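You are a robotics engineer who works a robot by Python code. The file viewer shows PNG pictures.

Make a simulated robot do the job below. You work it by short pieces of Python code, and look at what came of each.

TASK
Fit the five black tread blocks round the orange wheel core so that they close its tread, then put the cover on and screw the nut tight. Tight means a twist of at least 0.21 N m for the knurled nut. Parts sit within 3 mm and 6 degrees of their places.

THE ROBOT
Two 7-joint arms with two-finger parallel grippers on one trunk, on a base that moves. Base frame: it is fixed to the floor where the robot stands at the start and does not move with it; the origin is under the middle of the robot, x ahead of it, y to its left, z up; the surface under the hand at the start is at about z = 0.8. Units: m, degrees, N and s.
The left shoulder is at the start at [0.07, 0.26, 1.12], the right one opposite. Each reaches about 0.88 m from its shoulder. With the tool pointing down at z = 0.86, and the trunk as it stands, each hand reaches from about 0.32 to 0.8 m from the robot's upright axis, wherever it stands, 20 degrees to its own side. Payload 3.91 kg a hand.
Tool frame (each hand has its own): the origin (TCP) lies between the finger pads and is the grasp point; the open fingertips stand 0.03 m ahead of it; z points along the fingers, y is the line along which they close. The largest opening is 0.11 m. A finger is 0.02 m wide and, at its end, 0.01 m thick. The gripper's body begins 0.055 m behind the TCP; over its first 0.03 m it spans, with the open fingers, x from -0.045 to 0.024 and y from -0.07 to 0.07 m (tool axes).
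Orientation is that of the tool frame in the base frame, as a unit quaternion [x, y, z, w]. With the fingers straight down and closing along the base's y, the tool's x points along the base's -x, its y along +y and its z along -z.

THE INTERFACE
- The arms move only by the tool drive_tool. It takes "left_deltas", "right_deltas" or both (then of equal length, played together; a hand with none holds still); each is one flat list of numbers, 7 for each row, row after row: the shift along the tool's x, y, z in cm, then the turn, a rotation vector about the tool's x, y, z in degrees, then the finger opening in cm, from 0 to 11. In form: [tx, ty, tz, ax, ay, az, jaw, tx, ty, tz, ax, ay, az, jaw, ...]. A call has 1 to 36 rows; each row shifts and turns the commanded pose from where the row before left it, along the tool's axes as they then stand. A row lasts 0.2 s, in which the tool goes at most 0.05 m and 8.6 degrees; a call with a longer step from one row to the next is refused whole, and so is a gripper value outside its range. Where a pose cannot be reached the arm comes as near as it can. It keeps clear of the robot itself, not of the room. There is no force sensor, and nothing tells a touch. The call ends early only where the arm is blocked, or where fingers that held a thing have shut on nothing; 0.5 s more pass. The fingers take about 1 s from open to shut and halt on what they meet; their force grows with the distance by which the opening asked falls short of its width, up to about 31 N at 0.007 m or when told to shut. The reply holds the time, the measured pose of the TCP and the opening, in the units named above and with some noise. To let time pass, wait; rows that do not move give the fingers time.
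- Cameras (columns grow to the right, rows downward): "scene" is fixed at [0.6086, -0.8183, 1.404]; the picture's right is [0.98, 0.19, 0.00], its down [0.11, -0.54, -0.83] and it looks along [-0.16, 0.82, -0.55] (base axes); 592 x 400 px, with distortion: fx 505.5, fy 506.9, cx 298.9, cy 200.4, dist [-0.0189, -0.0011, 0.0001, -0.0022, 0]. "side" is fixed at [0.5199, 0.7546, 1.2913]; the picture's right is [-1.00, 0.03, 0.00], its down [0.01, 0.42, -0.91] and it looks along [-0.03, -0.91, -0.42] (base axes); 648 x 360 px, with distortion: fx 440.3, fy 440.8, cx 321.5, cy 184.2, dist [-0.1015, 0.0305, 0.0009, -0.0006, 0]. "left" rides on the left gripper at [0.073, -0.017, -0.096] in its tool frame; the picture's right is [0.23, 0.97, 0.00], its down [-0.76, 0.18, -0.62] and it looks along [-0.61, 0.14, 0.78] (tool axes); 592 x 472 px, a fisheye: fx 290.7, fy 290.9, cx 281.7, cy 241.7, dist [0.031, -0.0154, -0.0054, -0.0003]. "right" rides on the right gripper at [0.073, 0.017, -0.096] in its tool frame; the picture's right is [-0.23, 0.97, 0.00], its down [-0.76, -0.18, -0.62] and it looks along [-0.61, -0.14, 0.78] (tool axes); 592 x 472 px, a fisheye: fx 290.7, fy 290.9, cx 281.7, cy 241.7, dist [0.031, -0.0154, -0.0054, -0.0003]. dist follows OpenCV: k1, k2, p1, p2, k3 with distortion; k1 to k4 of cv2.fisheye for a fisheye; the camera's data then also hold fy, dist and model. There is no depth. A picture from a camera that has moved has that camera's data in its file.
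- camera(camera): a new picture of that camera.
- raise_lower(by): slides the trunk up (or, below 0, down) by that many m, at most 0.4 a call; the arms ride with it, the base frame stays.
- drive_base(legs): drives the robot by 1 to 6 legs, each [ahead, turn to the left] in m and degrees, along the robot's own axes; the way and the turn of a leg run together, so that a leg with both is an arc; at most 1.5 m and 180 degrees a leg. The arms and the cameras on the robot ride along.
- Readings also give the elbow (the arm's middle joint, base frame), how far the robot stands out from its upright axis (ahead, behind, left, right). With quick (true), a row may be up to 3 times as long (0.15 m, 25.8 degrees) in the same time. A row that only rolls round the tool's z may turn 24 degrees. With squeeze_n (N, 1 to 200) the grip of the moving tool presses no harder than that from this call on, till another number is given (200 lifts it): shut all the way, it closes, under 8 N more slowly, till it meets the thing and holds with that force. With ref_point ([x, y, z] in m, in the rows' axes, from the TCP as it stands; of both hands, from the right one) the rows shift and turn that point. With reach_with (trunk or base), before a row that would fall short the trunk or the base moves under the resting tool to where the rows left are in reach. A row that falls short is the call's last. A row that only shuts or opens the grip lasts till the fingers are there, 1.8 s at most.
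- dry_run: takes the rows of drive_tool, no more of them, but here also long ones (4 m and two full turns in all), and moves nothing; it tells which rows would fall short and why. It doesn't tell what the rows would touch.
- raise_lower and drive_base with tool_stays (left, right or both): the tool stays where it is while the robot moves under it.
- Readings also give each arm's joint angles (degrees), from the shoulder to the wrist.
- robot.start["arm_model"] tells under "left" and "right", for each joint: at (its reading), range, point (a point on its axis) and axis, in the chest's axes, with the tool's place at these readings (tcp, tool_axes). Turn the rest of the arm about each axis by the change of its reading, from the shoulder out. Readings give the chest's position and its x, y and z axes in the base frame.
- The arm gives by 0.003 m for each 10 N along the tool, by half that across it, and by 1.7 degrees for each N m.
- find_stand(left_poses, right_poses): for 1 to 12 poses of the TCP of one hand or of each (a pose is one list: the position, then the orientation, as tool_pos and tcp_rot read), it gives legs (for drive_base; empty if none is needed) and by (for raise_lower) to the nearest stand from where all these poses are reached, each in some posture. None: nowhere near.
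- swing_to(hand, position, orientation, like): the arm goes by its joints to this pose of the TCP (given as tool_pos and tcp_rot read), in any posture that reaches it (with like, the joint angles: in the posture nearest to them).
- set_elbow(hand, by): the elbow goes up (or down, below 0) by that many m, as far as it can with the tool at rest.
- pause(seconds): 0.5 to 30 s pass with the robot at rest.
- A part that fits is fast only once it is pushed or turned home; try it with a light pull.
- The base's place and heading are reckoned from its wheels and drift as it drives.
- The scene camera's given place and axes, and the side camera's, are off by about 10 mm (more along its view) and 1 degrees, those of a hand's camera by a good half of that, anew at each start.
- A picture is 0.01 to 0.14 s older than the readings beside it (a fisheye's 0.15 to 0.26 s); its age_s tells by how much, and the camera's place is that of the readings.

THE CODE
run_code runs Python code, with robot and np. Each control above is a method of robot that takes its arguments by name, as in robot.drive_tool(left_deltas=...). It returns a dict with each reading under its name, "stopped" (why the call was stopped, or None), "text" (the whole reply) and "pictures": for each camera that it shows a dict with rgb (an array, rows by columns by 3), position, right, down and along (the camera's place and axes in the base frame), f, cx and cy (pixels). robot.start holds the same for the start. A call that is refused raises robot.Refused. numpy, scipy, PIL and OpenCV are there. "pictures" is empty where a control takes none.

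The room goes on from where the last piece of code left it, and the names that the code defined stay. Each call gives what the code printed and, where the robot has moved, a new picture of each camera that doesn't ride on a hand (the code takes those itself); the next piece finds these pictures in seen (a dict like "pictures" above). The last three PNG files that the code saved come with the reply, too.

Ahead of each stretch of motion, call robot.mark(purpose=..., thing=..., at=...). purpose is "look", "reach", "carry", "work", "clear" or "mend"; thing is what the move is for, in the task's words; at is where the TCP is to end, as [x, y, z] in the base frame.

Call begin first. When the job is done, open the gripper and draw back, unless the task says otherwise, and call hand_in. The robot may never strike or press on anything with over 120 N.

Request:
begin()

```text
The code runs in /workdir/runs/start0.
time: 0.0
left_tool_pos: [0.5863, 0.1607, 1.0949]
left_tcp_rot: [0.0, 1.0, -0.001, -0.001]
left_width: 0.11
left_joint angles: [128.1, 9.2, -119.0, 71.1, -83.6, 42.2, 144.4]
left_elbow: [0.3784, 0.2972, 1.3402]
right_tool_pos: [0.445, -0.2837, 1.1271]
right_tcp_rot: [-0.001, 1.0, -0.001, 0.0]
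right_width: 0.1099
right_joint angles: [144.3, 36.1, -116.6, 111.2, -83.7, 42.2, 157.1]
right_elbow: [0.2674, -0.4593, 1.3732]
trunk travel left (down, up): [-0.63, 0.31]
robot x, y, heading: [0.0014, 0.0022, 0.0]
stands out: [0.64, 0.284, 0.376, 0.537]
chest position: [0.0003, 0.0003, 1.1204]
chest axes: [[1.0, 0.0, -0.0002], [0.0, 1.0, 0.0001], [0.0002, -0.0001, 1.0]]
at 0 s; pictures: scene, side
```

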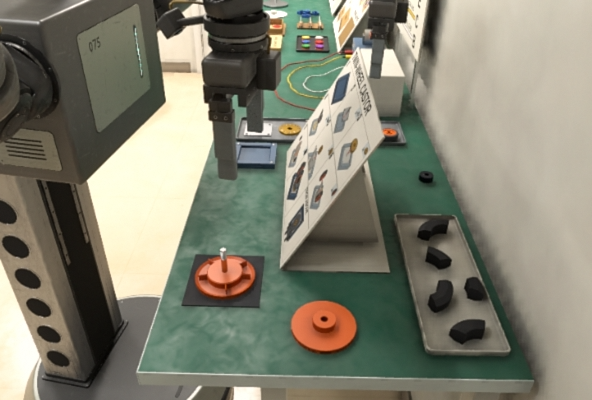

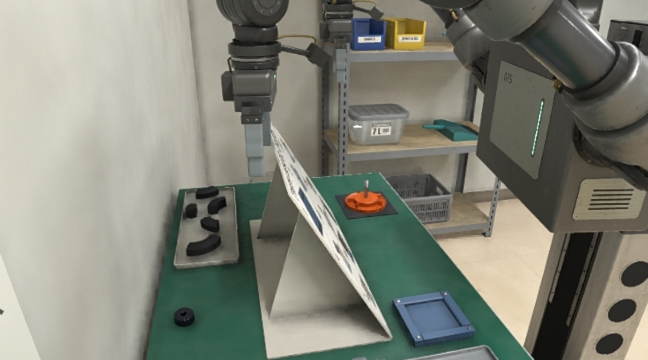

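```python
import cv2, json
from PIL import Image
print(robot.start.keys())
print(robot.start['arm_model'])
P={}
for c in ['scene','side','left','right']:
    r=robot.camera(camera=c)
    P[c]=r['pictures'][c]
    print(c,{k:v for k,v in P[c].items() if k!='rgb'})
def save(name,rgb,s=2,box=None):
    im=Image.fromarray(rgb)
    if box: im=im.crop(box)
    im=im.resize((int(im.width*s),int(im.height*s)),Image.BICUBIC); im.save(name)
save('scene.png',P['scene']['rgb'],2.5)
save('left.png',P['left']['rgb'],2)
save('right.png',P['right']['rgb'],2)
```

```text
dict_keys(['stopped', 'text', 'time', 'left_tool_pos', 'left_tcp_rot', 'left_width', 'left_joint angles', 'left_elbow', 'right_tool_pos', 'right_tcp_rot', 'right_width', 'right_joint angles', 'right_elbow', 'trunk travel left (down, up)', 'robot x, y, heading', 'stands out', 'chest position', 'chest axes', 'pictures', 'arm_model'])
{'left': {'at': [128.06, 9.24, -118.99, 71.13, -83.65, 42.22, 144.41], 'range': [[-66.0, 170.0], [-23.0, 147.0], [-147.0, 147.0], [2.0, 144.0], [-84.0, 84.0], [-115.0, 115.0], [-172.0, 172.0]], 'point': [[0.0698, 0.1879, 0.0001], [0.0698, 0.2602, 0.0001], [0.158, 0.2785, 0.0692], [0.3765, 0.2943, 0.2212], [0.5434, 0.1301, 0.223], [0.5858, 0.1604, 0.1656], [0.5857, 0.1604, 0.1106]], 'axis': [[0.0, -1.0, 0.0001], [-0.6167, 0.0001, 0.7872], [-0.777, -0.1606, -0.6087], [0.4782, 0.4782, -0.7366], [-0.6028, -0.4313, -0.6713], [-0.5819, 0.8133, 0.0], [0.0008, 0.0005, 1.0]], 'slides': [False, False, False, False, False, False, False], 'tcp': [0.5856, 0.1603, -0.0244], 'tool_axes': [[-1.0, 0.0001, 0.0008], [0.0001, 1.0, -0.0005], [-0.0008, -0.0005, -1.0]]}, 'right': {'at': [144.29, 36.05, -116.59, 111.18, -83.65, 42.23, 157.14], 'range': [[-66.0, 170.0], [-23.0, 147.0], [-147.0, 147.0], [2.0, 144.0],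 [-84.0, 84.0], [-115.0, 115.0], [-172.0, 172.0]], 'point': [[0.0698, -0.1877, 0.0001], [0.0698, -0.2601, 0.0001], [0.1234, -0.3269, 0.0746], [0.2691, -0.4603, 0.2537], [0.3958, -0.2634, 0.2555], [0.4438, -0.2837, 0.1981], [0.4438, -0.2838, 0.1431]], 'axis': [[0.0, -1.0, 0.0001], [0.8121, 0.0, -0.5835], [0.4718, -0.5885, 0.6566], [-0.5725, 0.362, 0.7357], [0.6822, -0.2875, 0.6723], [0.3888, 0.9213, -0.0005], [0.0, -0.0005, -1.0]], 'slides': [False, False, False, False, False, False, False], 'tcp': [0.4438, -0.2838, 0.0081], 'tool_axes': [[-1.0, 0.0002, 0.0], [0.0002, 1.0, -0.0005], [0.0, -0.0005, -1.0]]}}
scene {'position': array([ 0.6086, -0.8183,  1.404 ]), 'right': array([0.9816, 0.1911, 0.    ]), 'down': array([ 0.106 , -0.5447, -0.8319]), 'along': array([-0.159 ,  0.8166, -0.5549]), 'f': 505.5, 'cx': 298.9, 'cy': 200.4, 'fy': 506.9, 'dist': array([-0.0189, -0.0011,  0.0001, -0.0022,  0.    ]), 'model': 'radial', 'age_s': 0.106}
side {'position': array([0.5199, 0.7546, 1.2913]), 'right': array([-0.9994,  0.0346,  0.    ]), 'down': array([ 0.0144,  0.4176, -0.9085]), 'along': array([-0.0314, -0.908 , -0.4179]), 'f': 440.3, 'cx': 321.5, 'cy': 184.2, 'fy': 440.8, 'dist': array([-0.1015,  0.0305,  0.0009, -0.0006,  0.    ]), 'model': 'radial', 'age_s': 0.107}
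left {'position': array([0.5127, 0.1426, 1.192 ]), 'right': array([-2.276e-01,  9.738e-01, -5.000e-04]), 'down': array([0.7622, 0.1785, 0.6223]), 'along': array([ 0.606 ,  0.1412, -0.7828]), 'f': 290.7, 'cx': 281.7, 'cy': 241.7, 'fy': 290.9, 'dist': array([ 0.031 , -0.0154, -0.0054, -0.0003]), 'model': 'fisheye', 'age_s': 0.202}
right {'position': array([ 0.3714, -0.2667,  1.2226]), 'right': array([ 0.2267,  0.974 , -0.0022]), 'down': array([ 0.7626, -0.176 ,  0.6225]), 'along': array([ 0.6059, -0.1427, -0.7826]), 'f': 290.7, 'cx': 281.7, 'cy': 241.7, 'fy': 290.9, 'dist': array([ 0.031 , -0.0154, -0.0054, -0.0003]), 'model': 'fisheye', 'age_s': 0.205}
at 0 s; pictures: scene.png, left.png, right.png
```

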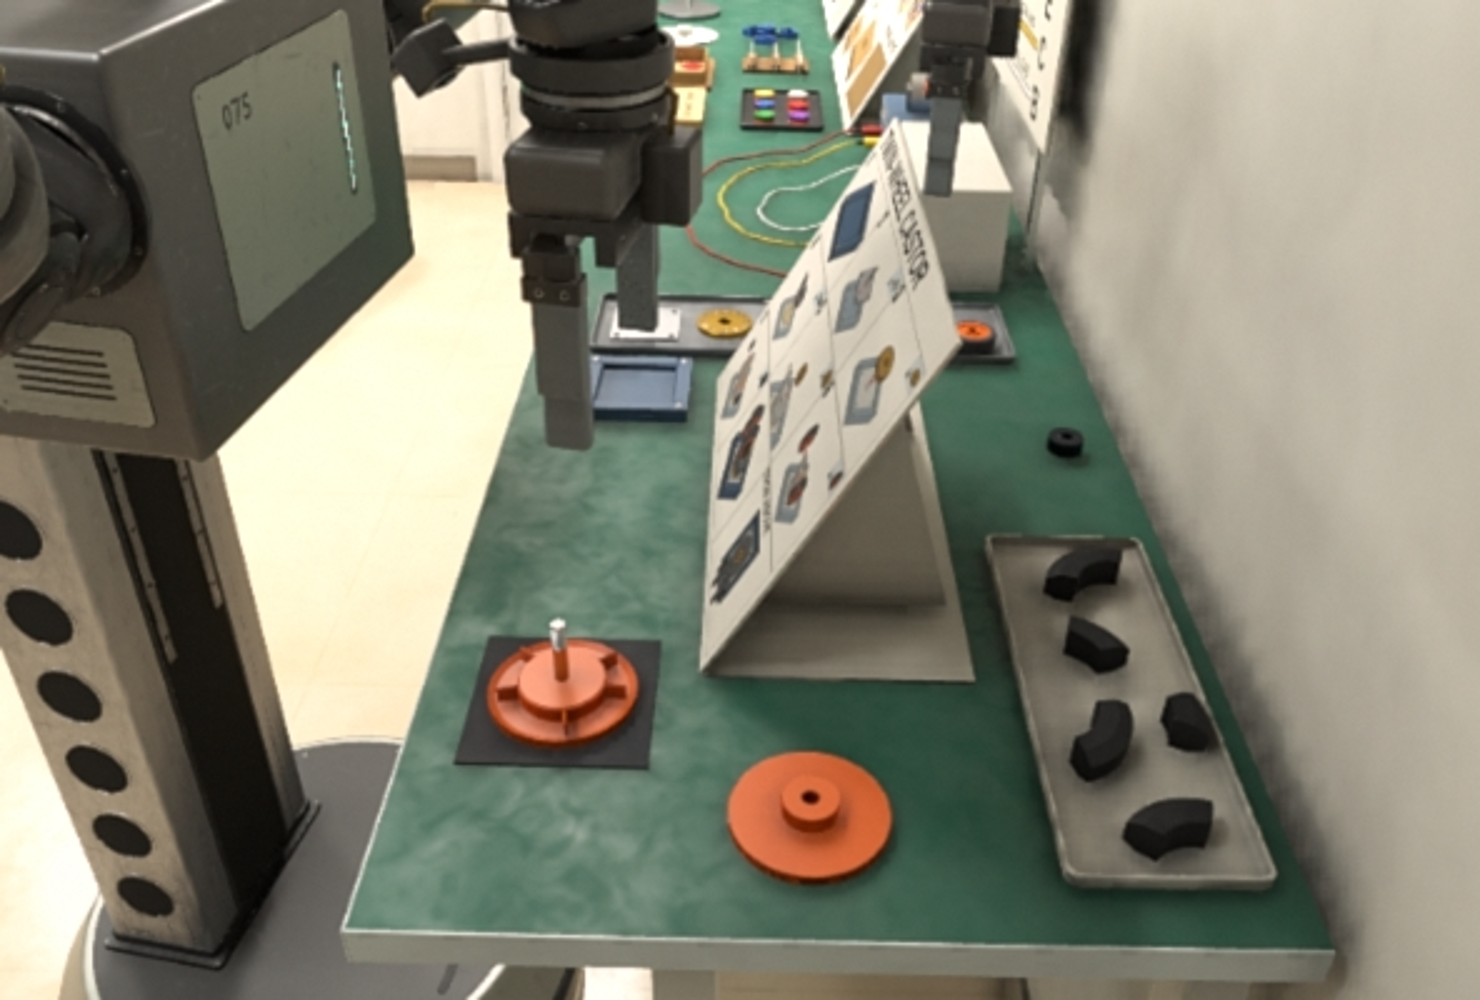

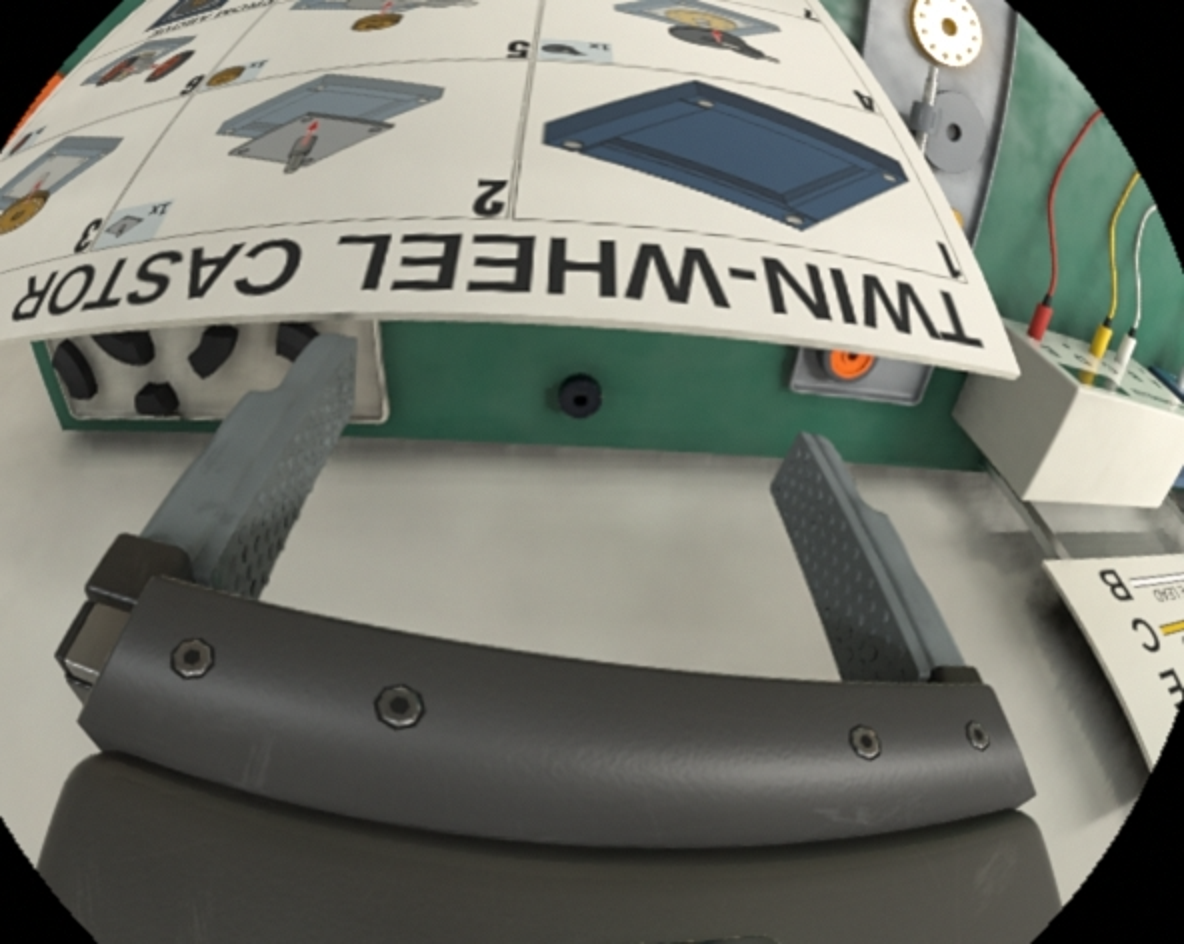

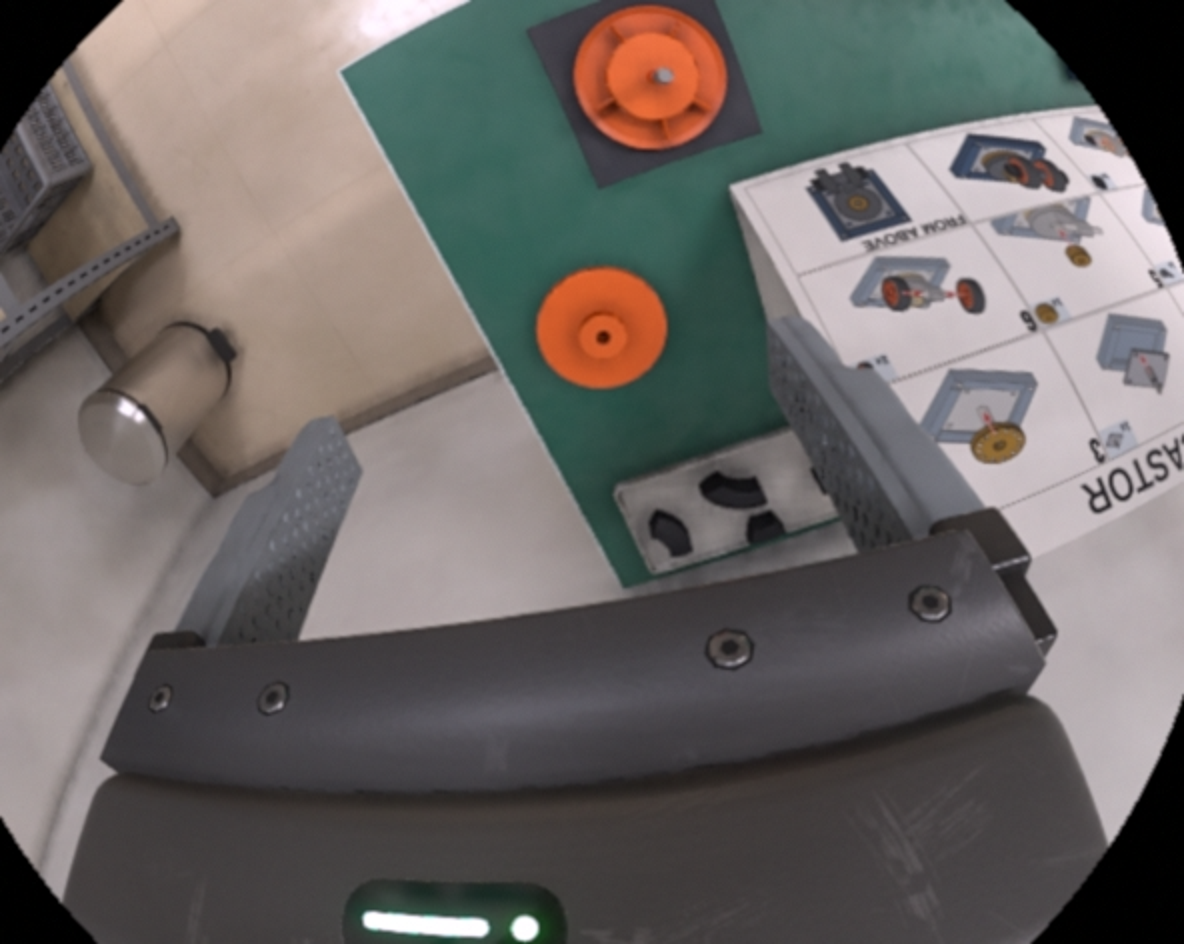

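```python
from scipy.spatial.transform import Rotation as Rot
def Rcam(c): return np.stack([c['right'],c['down'],c['along']],1)
def Kmat(c): return np.array([[c['f'],0,c['cx']],[0,c['fy'],c['cy']],[0,0,1.]])
def rays(c,uv):
    uv=np.array(uv,float).reshape(-1,1,2)
    if c['model']=='fisheye':
        xy=(uv[:,0,:]-[c['cx'],c['cy']])/[c['f'],c['fy']]
        td=np.linalg.norm(xy,axis=1); t=td.copy(); k=c['dist']
        for i in range(20):
            t=td/(1+k[0]*t**2+k[1]*t**4+k[2]*t**6+k[3]*t**8)
        d=np.c_[xy/np.maximum(td,1e-9)[:,None]*np.sin(t)[:,None],np.cos(t)]
    else:
        n=cv2.undistortPoints(uv,Kmat(c),np.array(c['dist'],float))[:,0,:]
        d=np.c_[n,np.ones(len(n))]; d/=np.linalg.norm(d,axis=1)[:,None]
    return d@Rcam(c).T
def onz(c,uv,z):
    d=rays(c,uv); t=(z-c['position'][2])/d[:,2]
    return c['position']+d*t[:,None]
def proj(c,X):
    X=np.array(X,float).reshape(-1,3); p=(X-c['position'])@Rcam(c)
    if c['model']=='fisheye':
        r=np.linalg.norm(p[:,:2],axis=1); t=np.arctan2(r,p[:,2]); k=c['dist']
        td=t*(1+k[0]*t**2+k[1]*t**4+k[2]*t**6+k[3]*t**8)
        return p[:,:2]/np.maximum(r,1e-9)[:,None]*td[:,None]*[c['f'],c['fy']]+[c['cx'],c['cy']]
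    return cv2.projectPoints(p,np.zeros(3),np.zeros(3),Kmat(c),np.array(c['dist'],float))[0][:,0,:]
def tri(obs):
    A=np.zeros((3,3)); b=np.zeros(3); L=[]
    for c,uv in obs:
        d=rays(c,uv)[0]; M=np.eye(3)-np.outer(d,d); A+=M; b+=M@c['position']; L.append((M,c['position']))
    X=np.linalg.solve(A,b)
    return X,[round(float(np.linalg.norm(M@(X-p))),4) for M,p in L]
np.set_printoptions(precision=4,suppress=True,linewidth=150)
def avg(cam,n=6):
    L=[robot.camera(camera=cam)['pictures'][cam] for i in range(n)]
    c=dict(L[-1]); c['rgb']=np.mean([l['rgb'].astype(float) for l in L],0).round().astype(np.uint8)
    for k in ['position','right','down','along']: c[k]=np.mean([l[k] for l in L],0)
    return c
for c in ['scene','side','left','right']: P[c]=avg(c,8)
P0=dict(P)
def zoom(name,c,box,s=8,gamma=1.0,grid=10,pts=None):
    rgb=c['rgb'] if isinstance(c,dict) else c
    x0,y0,x1,y1=box
    im=(255*(rgb[y0:y1,x0:x1]/255.)**gamma).astype(np.uint8)
    im=cv2.resize(im,None,fx=s,fy=s,interpolation=cv2.INTER_CUBIC)
    if grid:
        for x in range((x0//grid+1)*grid,x1,grid):
            X=int((x-x0+0.5)*s); cv2.line(im,(X,0),(X,8),(255,255,0),1); cv2.putText(im,str(x),(X-12,20),0,0.4,(255,255,0),1)
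        for y in range((y0//grid+1)*grid,y1,grid):
            Y=int((y-y0+0.5)*s); cv2.line(im,(0,Y),(8,Y),(255,255,0),1); cv2.putText(im,str(y),(10,Y+4),0,0.4,(255,255,0),1)
    if pts is not None:
        for p in pts:
            cv2.circle(im,(int((p[0]-x0+0.5)*s),int((p[1]-y0+0.5)*s)),1,(0,255,255),-1)
    Image.fromarray(im).save(name)
zoom('a.png',P['scene'],(175,235,275,315),10)
zoom('b.png',P['scene'],(385,200,520,365),7,0.6)
zoom('c.png',P['right'],(255,0,395,105),8)
```

```text
at 0 s; pictures: a.png, b.png, c.png
```

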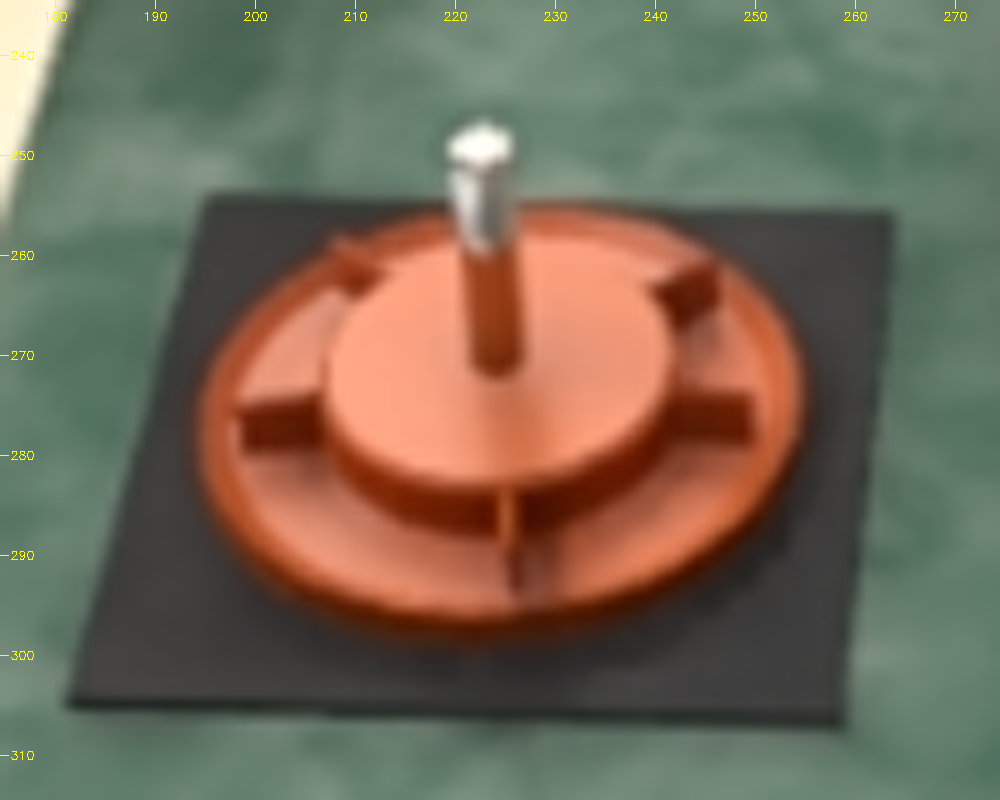

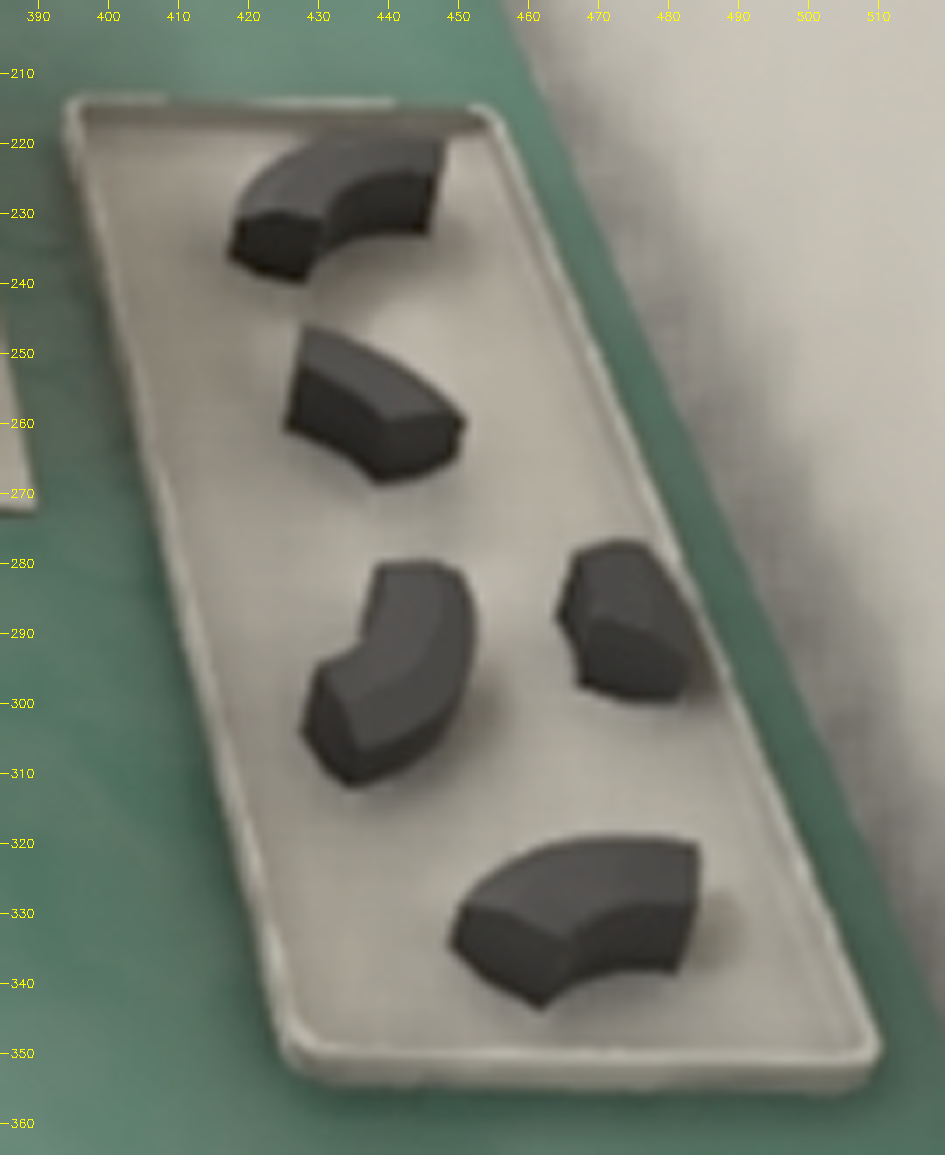

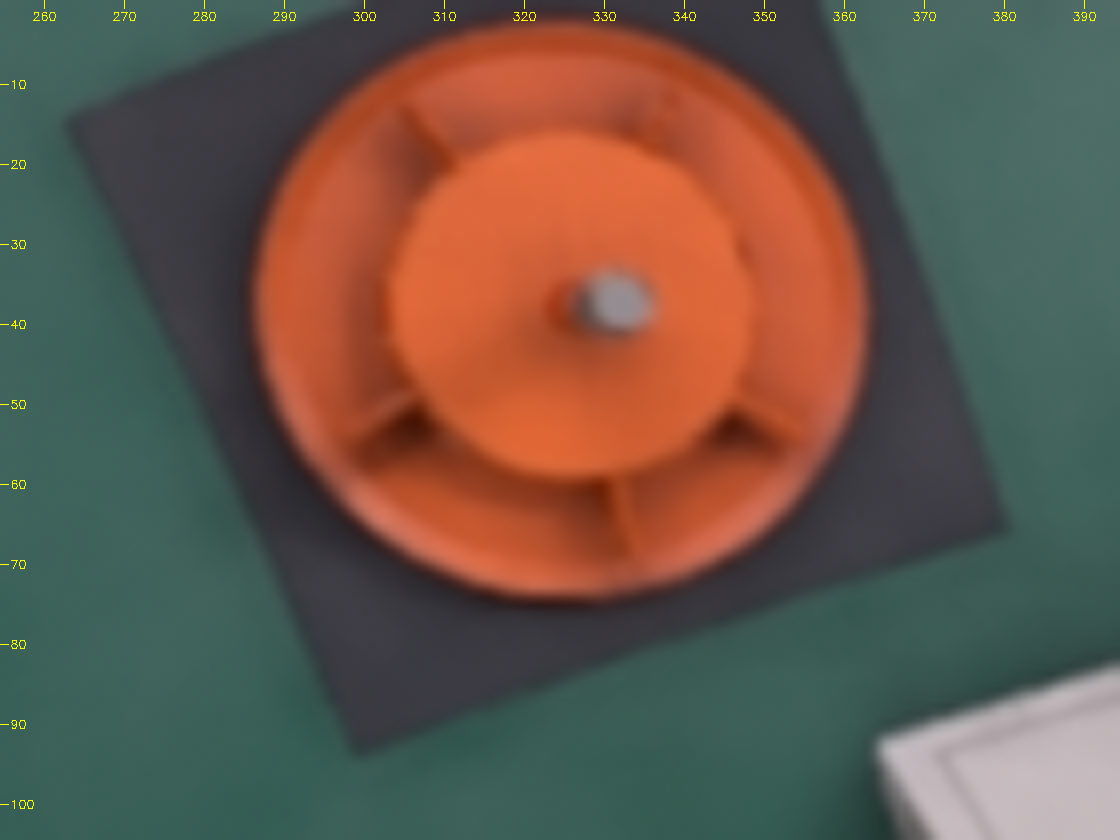

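```python
zoom('a.png',P['side'],(165,175,255,275),10,0.6)
zoom('b.png',P['side'],(325,170,405,230),12,0.8)
zoom('c.png',P['right'],(260,120,430,300),6,0.7)
```

```text
at 0 s; pictures: a.png, b.png, c.png
```

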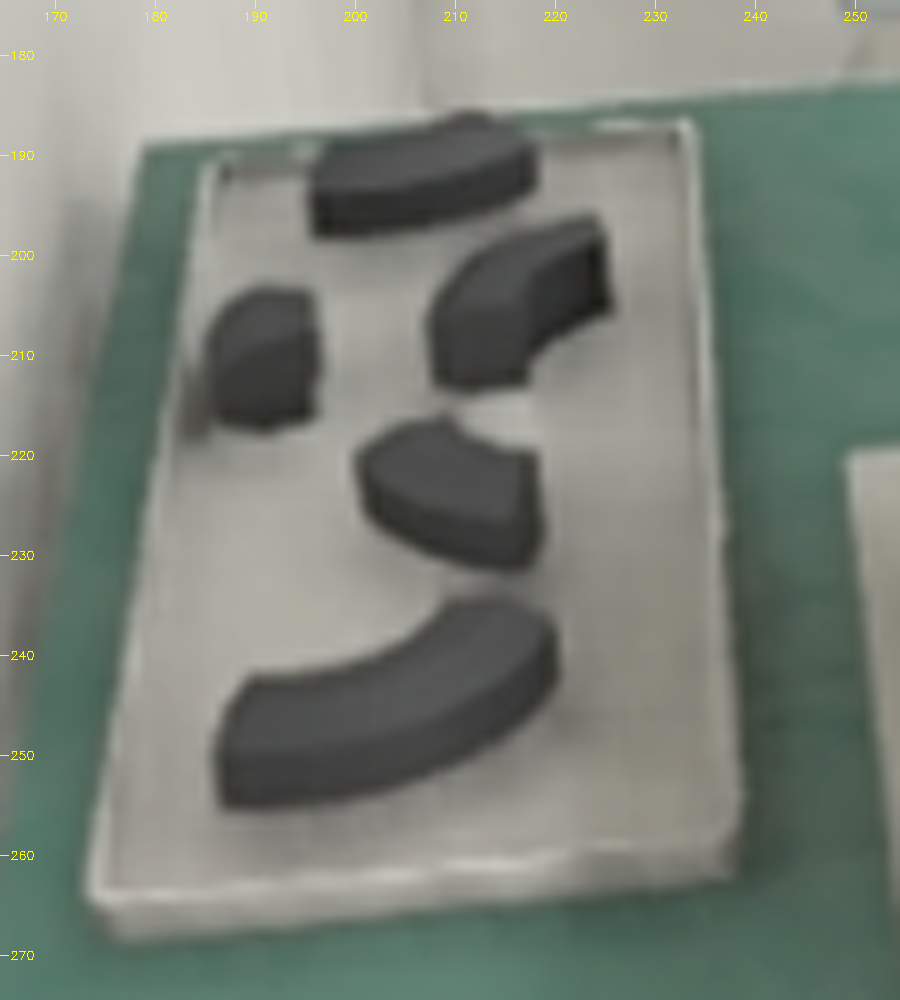

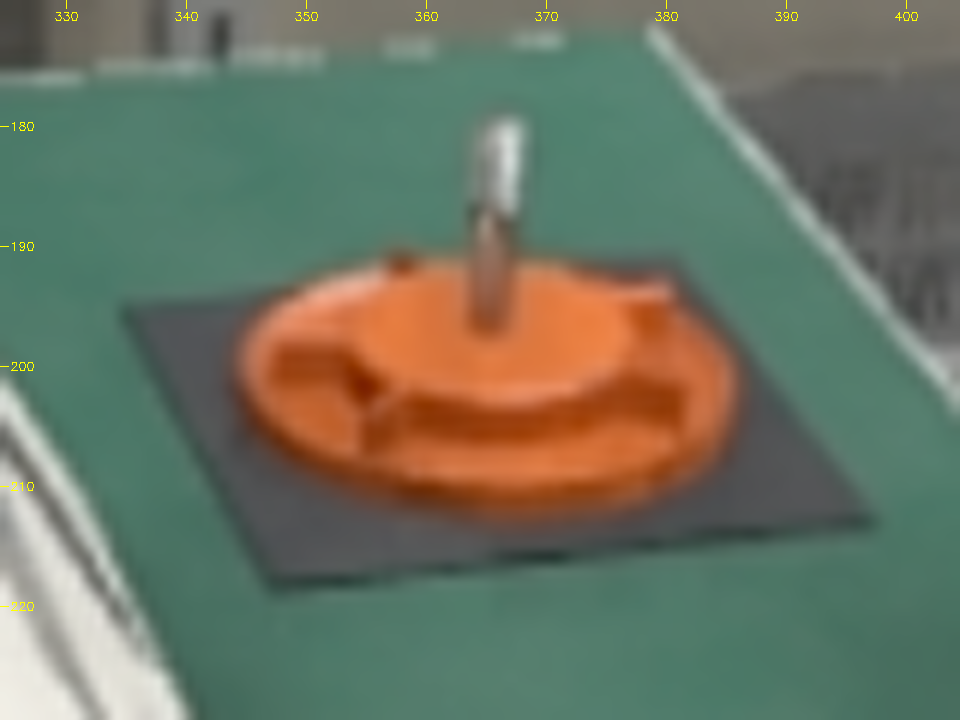

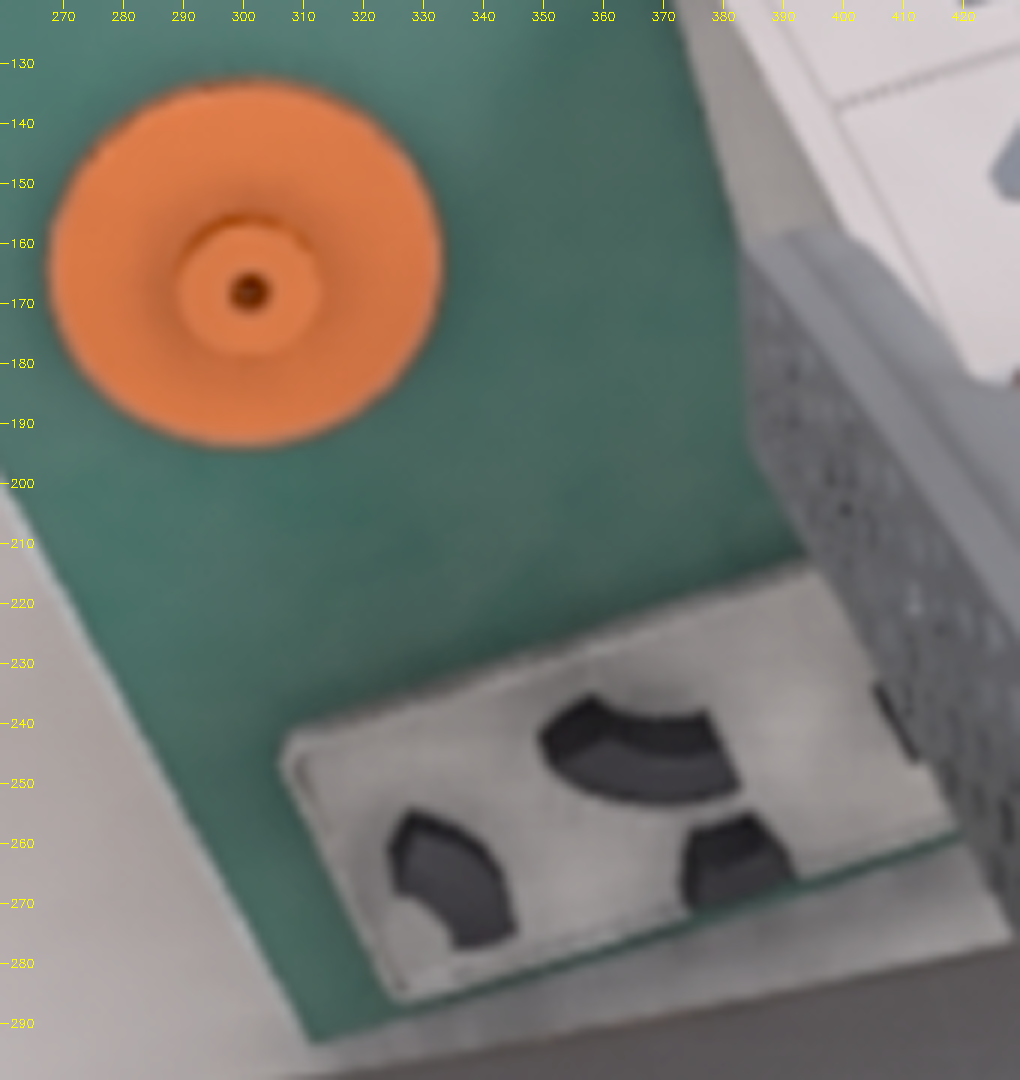

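```python
S,D,Lc,Rc=P['scene'],P['side'],P['left'],P['right']
T={
'stud top':[(S,(222.6,249)),(D,(366,179.8)),(Rc,(332,37.2))],
'mat --':[(S,(181.2,304.5)),(D,(381,191)),(Rc,(262.7,14.5))],
'mat +-':[(S,(259,306)),(D,(334.5,195)),(Rc,(299,94.2))],
'mat ++':[(S,(264,255.6)),(D,(347.3,217.7)),(Rc,(380.7,66))],
'mat -+':[(S,(195,254)),(D,(397.5,212.3))],
'cover hole':[(S,(323.7,318.5)),(Rc,(301,168.2))],
'table --':[(S,(137,371.7)),(D,(378.5,172)),(Rc,(170,35))],
'table +-':[(S,(533.5,380)),(D,(178.5,189)),(Rc,(311.5,293.5))],
'stand foot':[(S,(279.7,268)),(Rc,(364,92.3))],
'nut':[(S,(426,174.5)),(D,(183.5,313.5)),(Lc,(289.7,199.5))],
'stand top -y':[(S,(384.7,137)),(D,(270.5,123))],
'stand top +y':[(S,(358,48)),(Lc,(509,188))],
'tray --':[(S,(425,349.5)),(D,(233.5,186.7)),(Rc,(305.5,244.5))],
'tray +-':[(S,(510.5,351)),(D,(185,190)),(Rc,(325,287.5))],
'tray -+':[(S,(394,213.5)),(D,(239,258))],
'tray ++':[(S,(455,214.5)),(D,(173,264))],
}
for k,v in T.items(): print(k,*tri(v))
print('blocks',onz(S,[(432,223),(438,254),(443,290),(473,283),(468,325)],0.822))
print('stand base',onz(S,[(279.7,268),(389.5,272),(377,240)],0.80))
print('stand base side',onz(D,[(250,220),(266,358),(392,340)],0.80))
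print('wall',onz(S,[(533.5,380),(455,200),(420,120)],0.80))
save('side.png',D['rgb'],2.5)
zoom('a.png',P['scene'],(405,160,445,195),16,0.5)
zoom('b.png',P['left'],(15,150,315,230),5,0.6)
```

```text
stud top [ 0.3714 -0.2061  0.8667] [0.0132, 0.011, 0.0045]
mat -- [ 0.3204 -0.2786  0.8016] [0.0138, 0.0108, 0.005]
mat +- [ 0.4435 -0.2561  0.8016] [0.012, 0.0101, 0.0048]
mat ++ [ 0.4212 -0.1342  0.8025] [0.0129, 0.0101, 0.005]
mat -+ [ 0.2973 -0.1527  0.804 ] [0.013, 0.013]
cover hole [ 0.545  -0.281   0.8307] [0.0028, 0.0028]
table -- [ 0.3067 -0.41    0.7985] [0.0133, 0.0102, 0.0041]
table +- [ 0.8586 -0.3099  0.7945] [0.0071, 0.0062, 0.0039]
stand foot [ 0.4522 -0.1748  0.8243] [0.0028, 0.0028]
nut [0.7148 0.2056 0.8182] [0.0111, 0.0062, 0.0065]
stand top -y [ 0.5978 -0.0812  1.0409] [0.0066, 0.0066]
stand top +y [0.5319 0.2709 1.0766] [0.006, 0.006]
tray -- [ 0.7063 -0.2965  0.8073] [0.0098, 0.0086, 0.0051]
tray +- [ 0.8298 -0.276   0.8084] [0.0087, 0.0074, 0.0054]
tray -+ [0.6459 0.0461 0.8114] [0.0078, 0.0078]
tray ++ [0.7679 0.0671 0.8124] [0.0074, 0.0074]
blocks [[ 0.7118  0.0101  0.822 ]
 [ 0.7202 -0.0838  0.822 ]
 [ 0.7253 -0.1764  0.822 ]
 [ 0.7755 -0.1499  0.822 ]
 [ 0.7598 -0.247   0.822 ]]
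stand base [[ 0.4434 -0.15    0.8   ]
 [ 0.6377 -0.1234  0.8   ]
 [ 0.6098 -0.0354  0.8   ]]
stand base side [[ 0.6523 -0.124   0.8   ]
 [ 0.5842  0.2864  0.8   ]
 [ 0.3952  0.2573  0.8   ]]
wall [[ 0.849  -0.314   0.8   ]
 [ 0.7669  0.1367  0.8   ]
 [ 0.6945  0.5383  0.8   ]]
at 0 s; pictures: side.png, a.png, b.png
```

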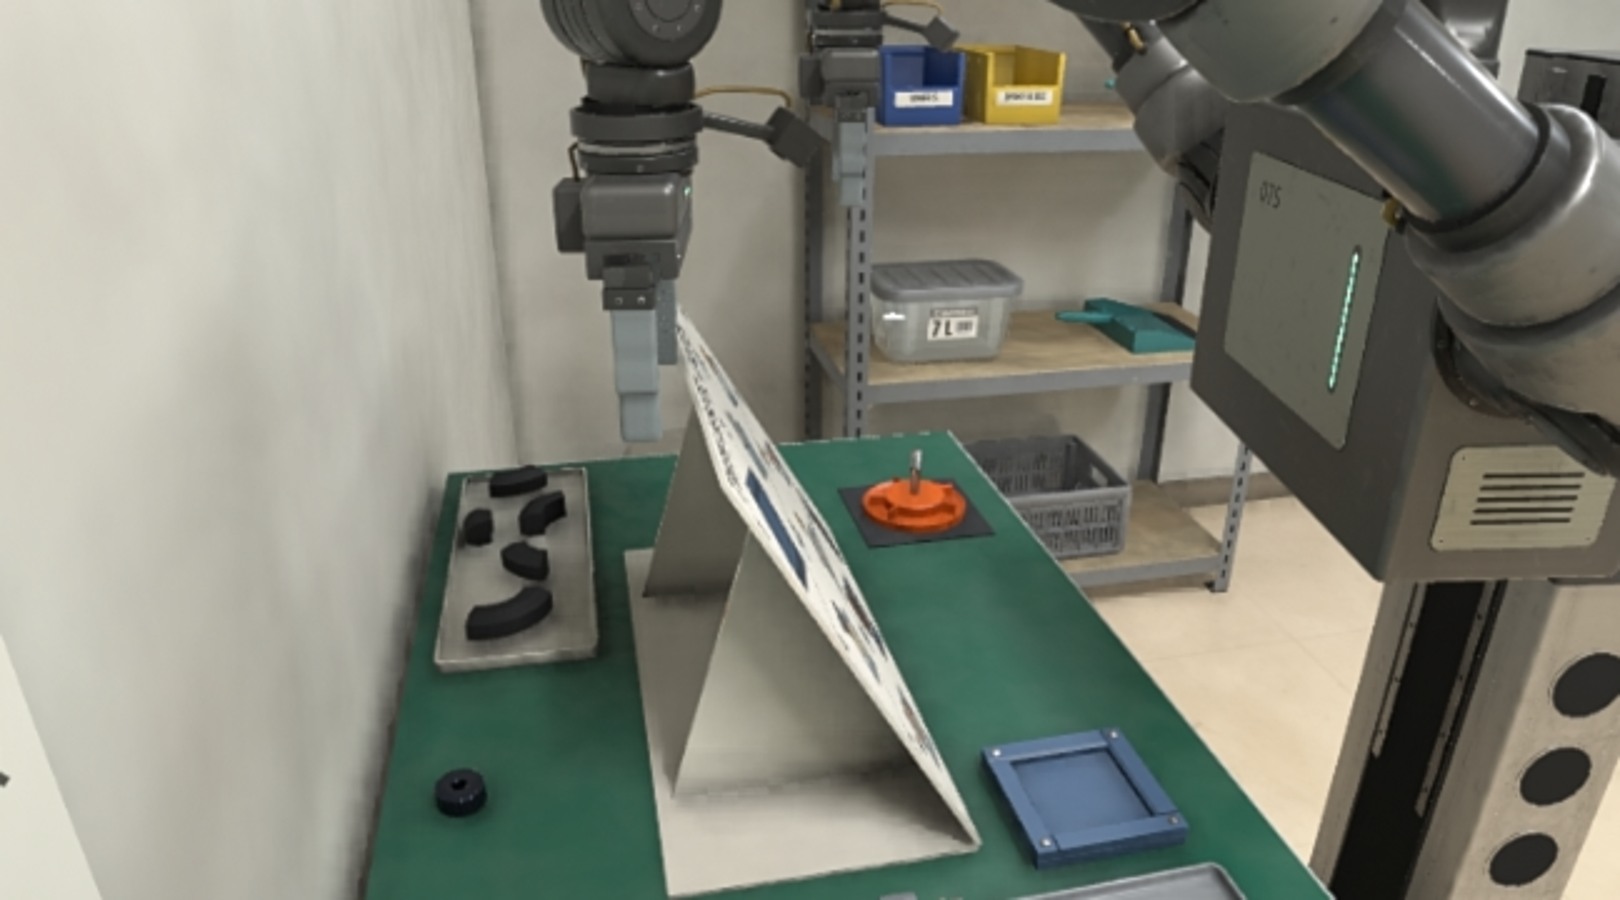

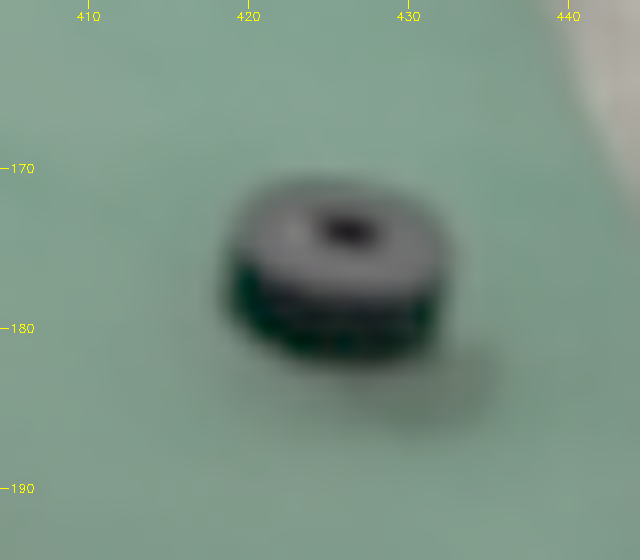

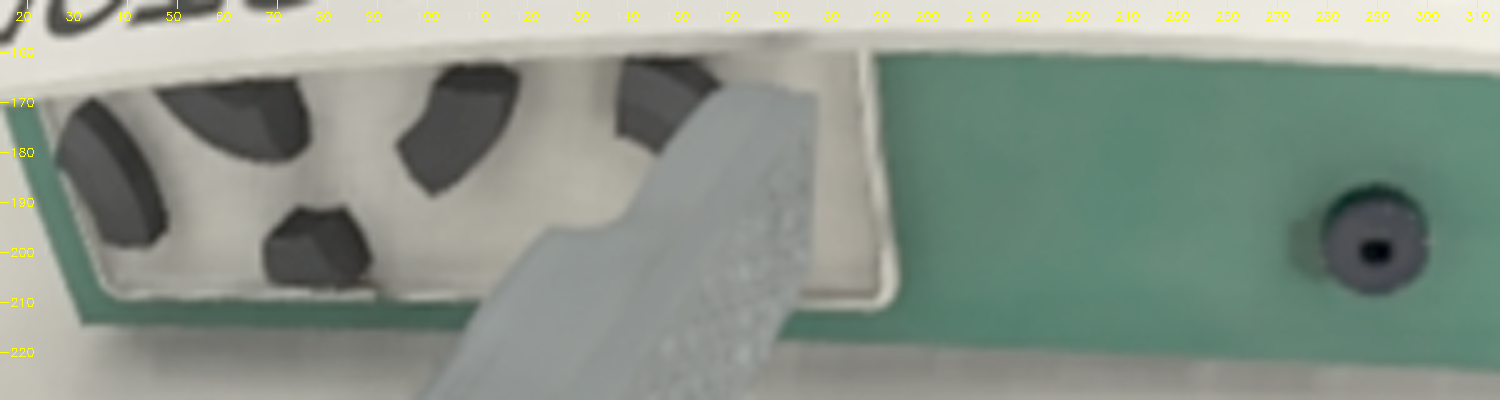

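```python
zoom('a.png',P['scene'],(195,0,415,190),6,0.7)
zoom('b.png',P['side'],(205,0,375,205),6,0.7)
zoom('c.png',P['side'],(240,200,510,360),5,0.8)
```

```text
at 0 s; pictures: a.png, b.png, c.png
```

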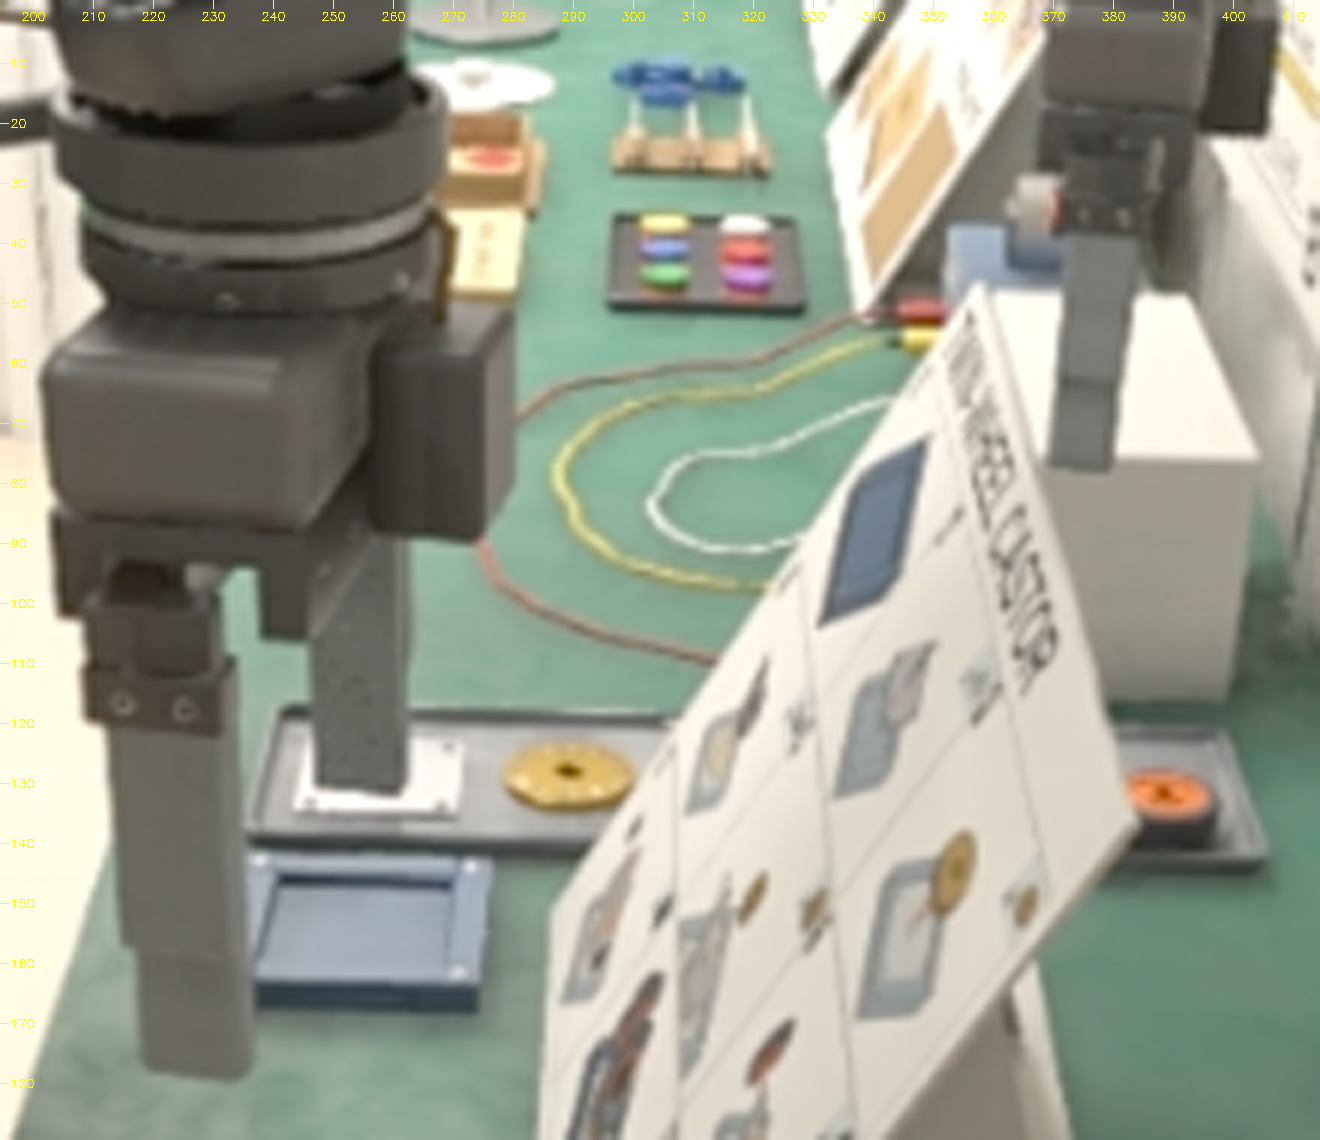

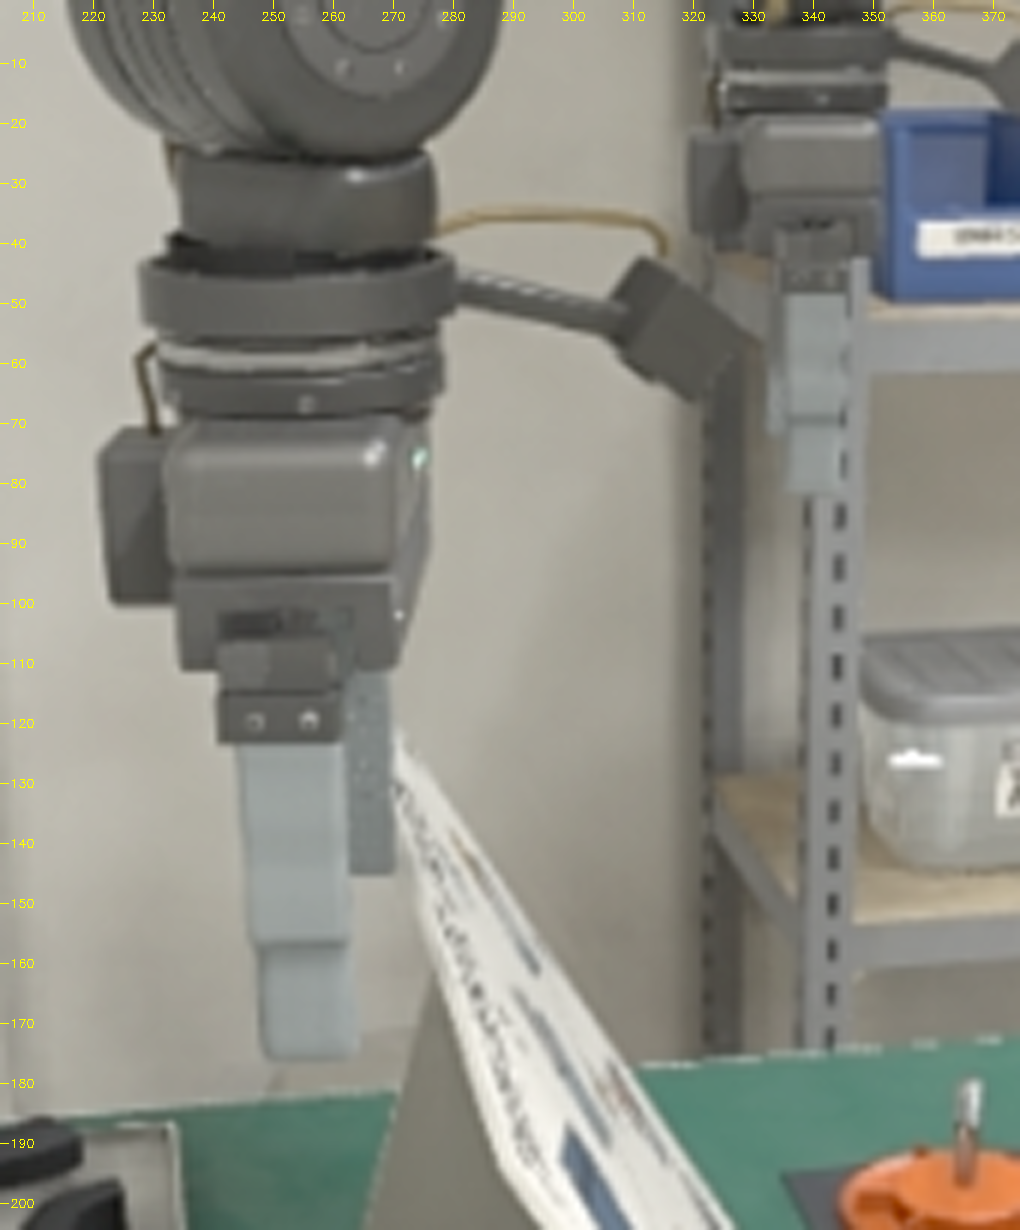

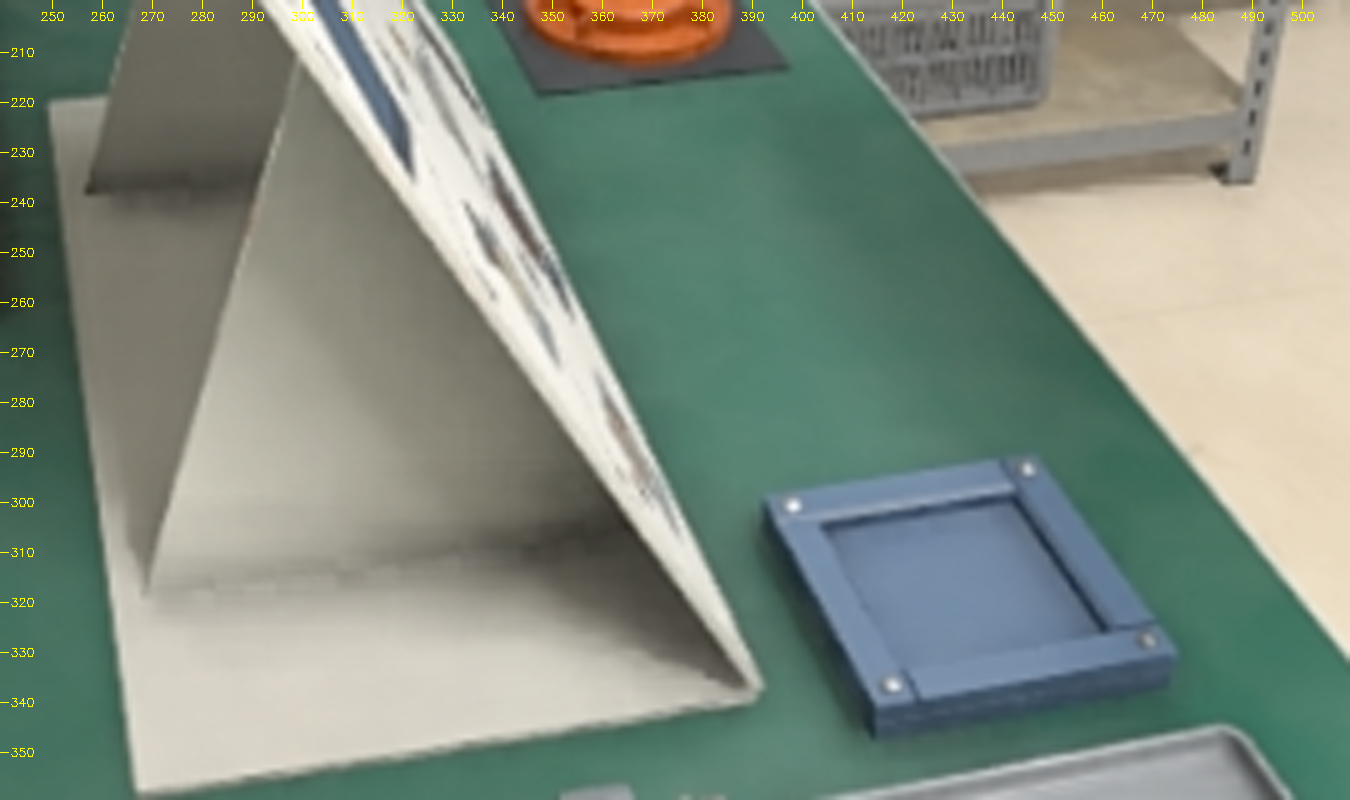

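```python
zoom('a.png',P['right'],(60,140,540,350),3,0.7,20)
zoom('b.png',P['left'],(20,140,540,370),3,0.7,20)
zoom('c.png',P['left'],(380,0,592,280),4,0.9,20)
```

```text
at 0 s; pictures: a.png, b.png, c.png
```

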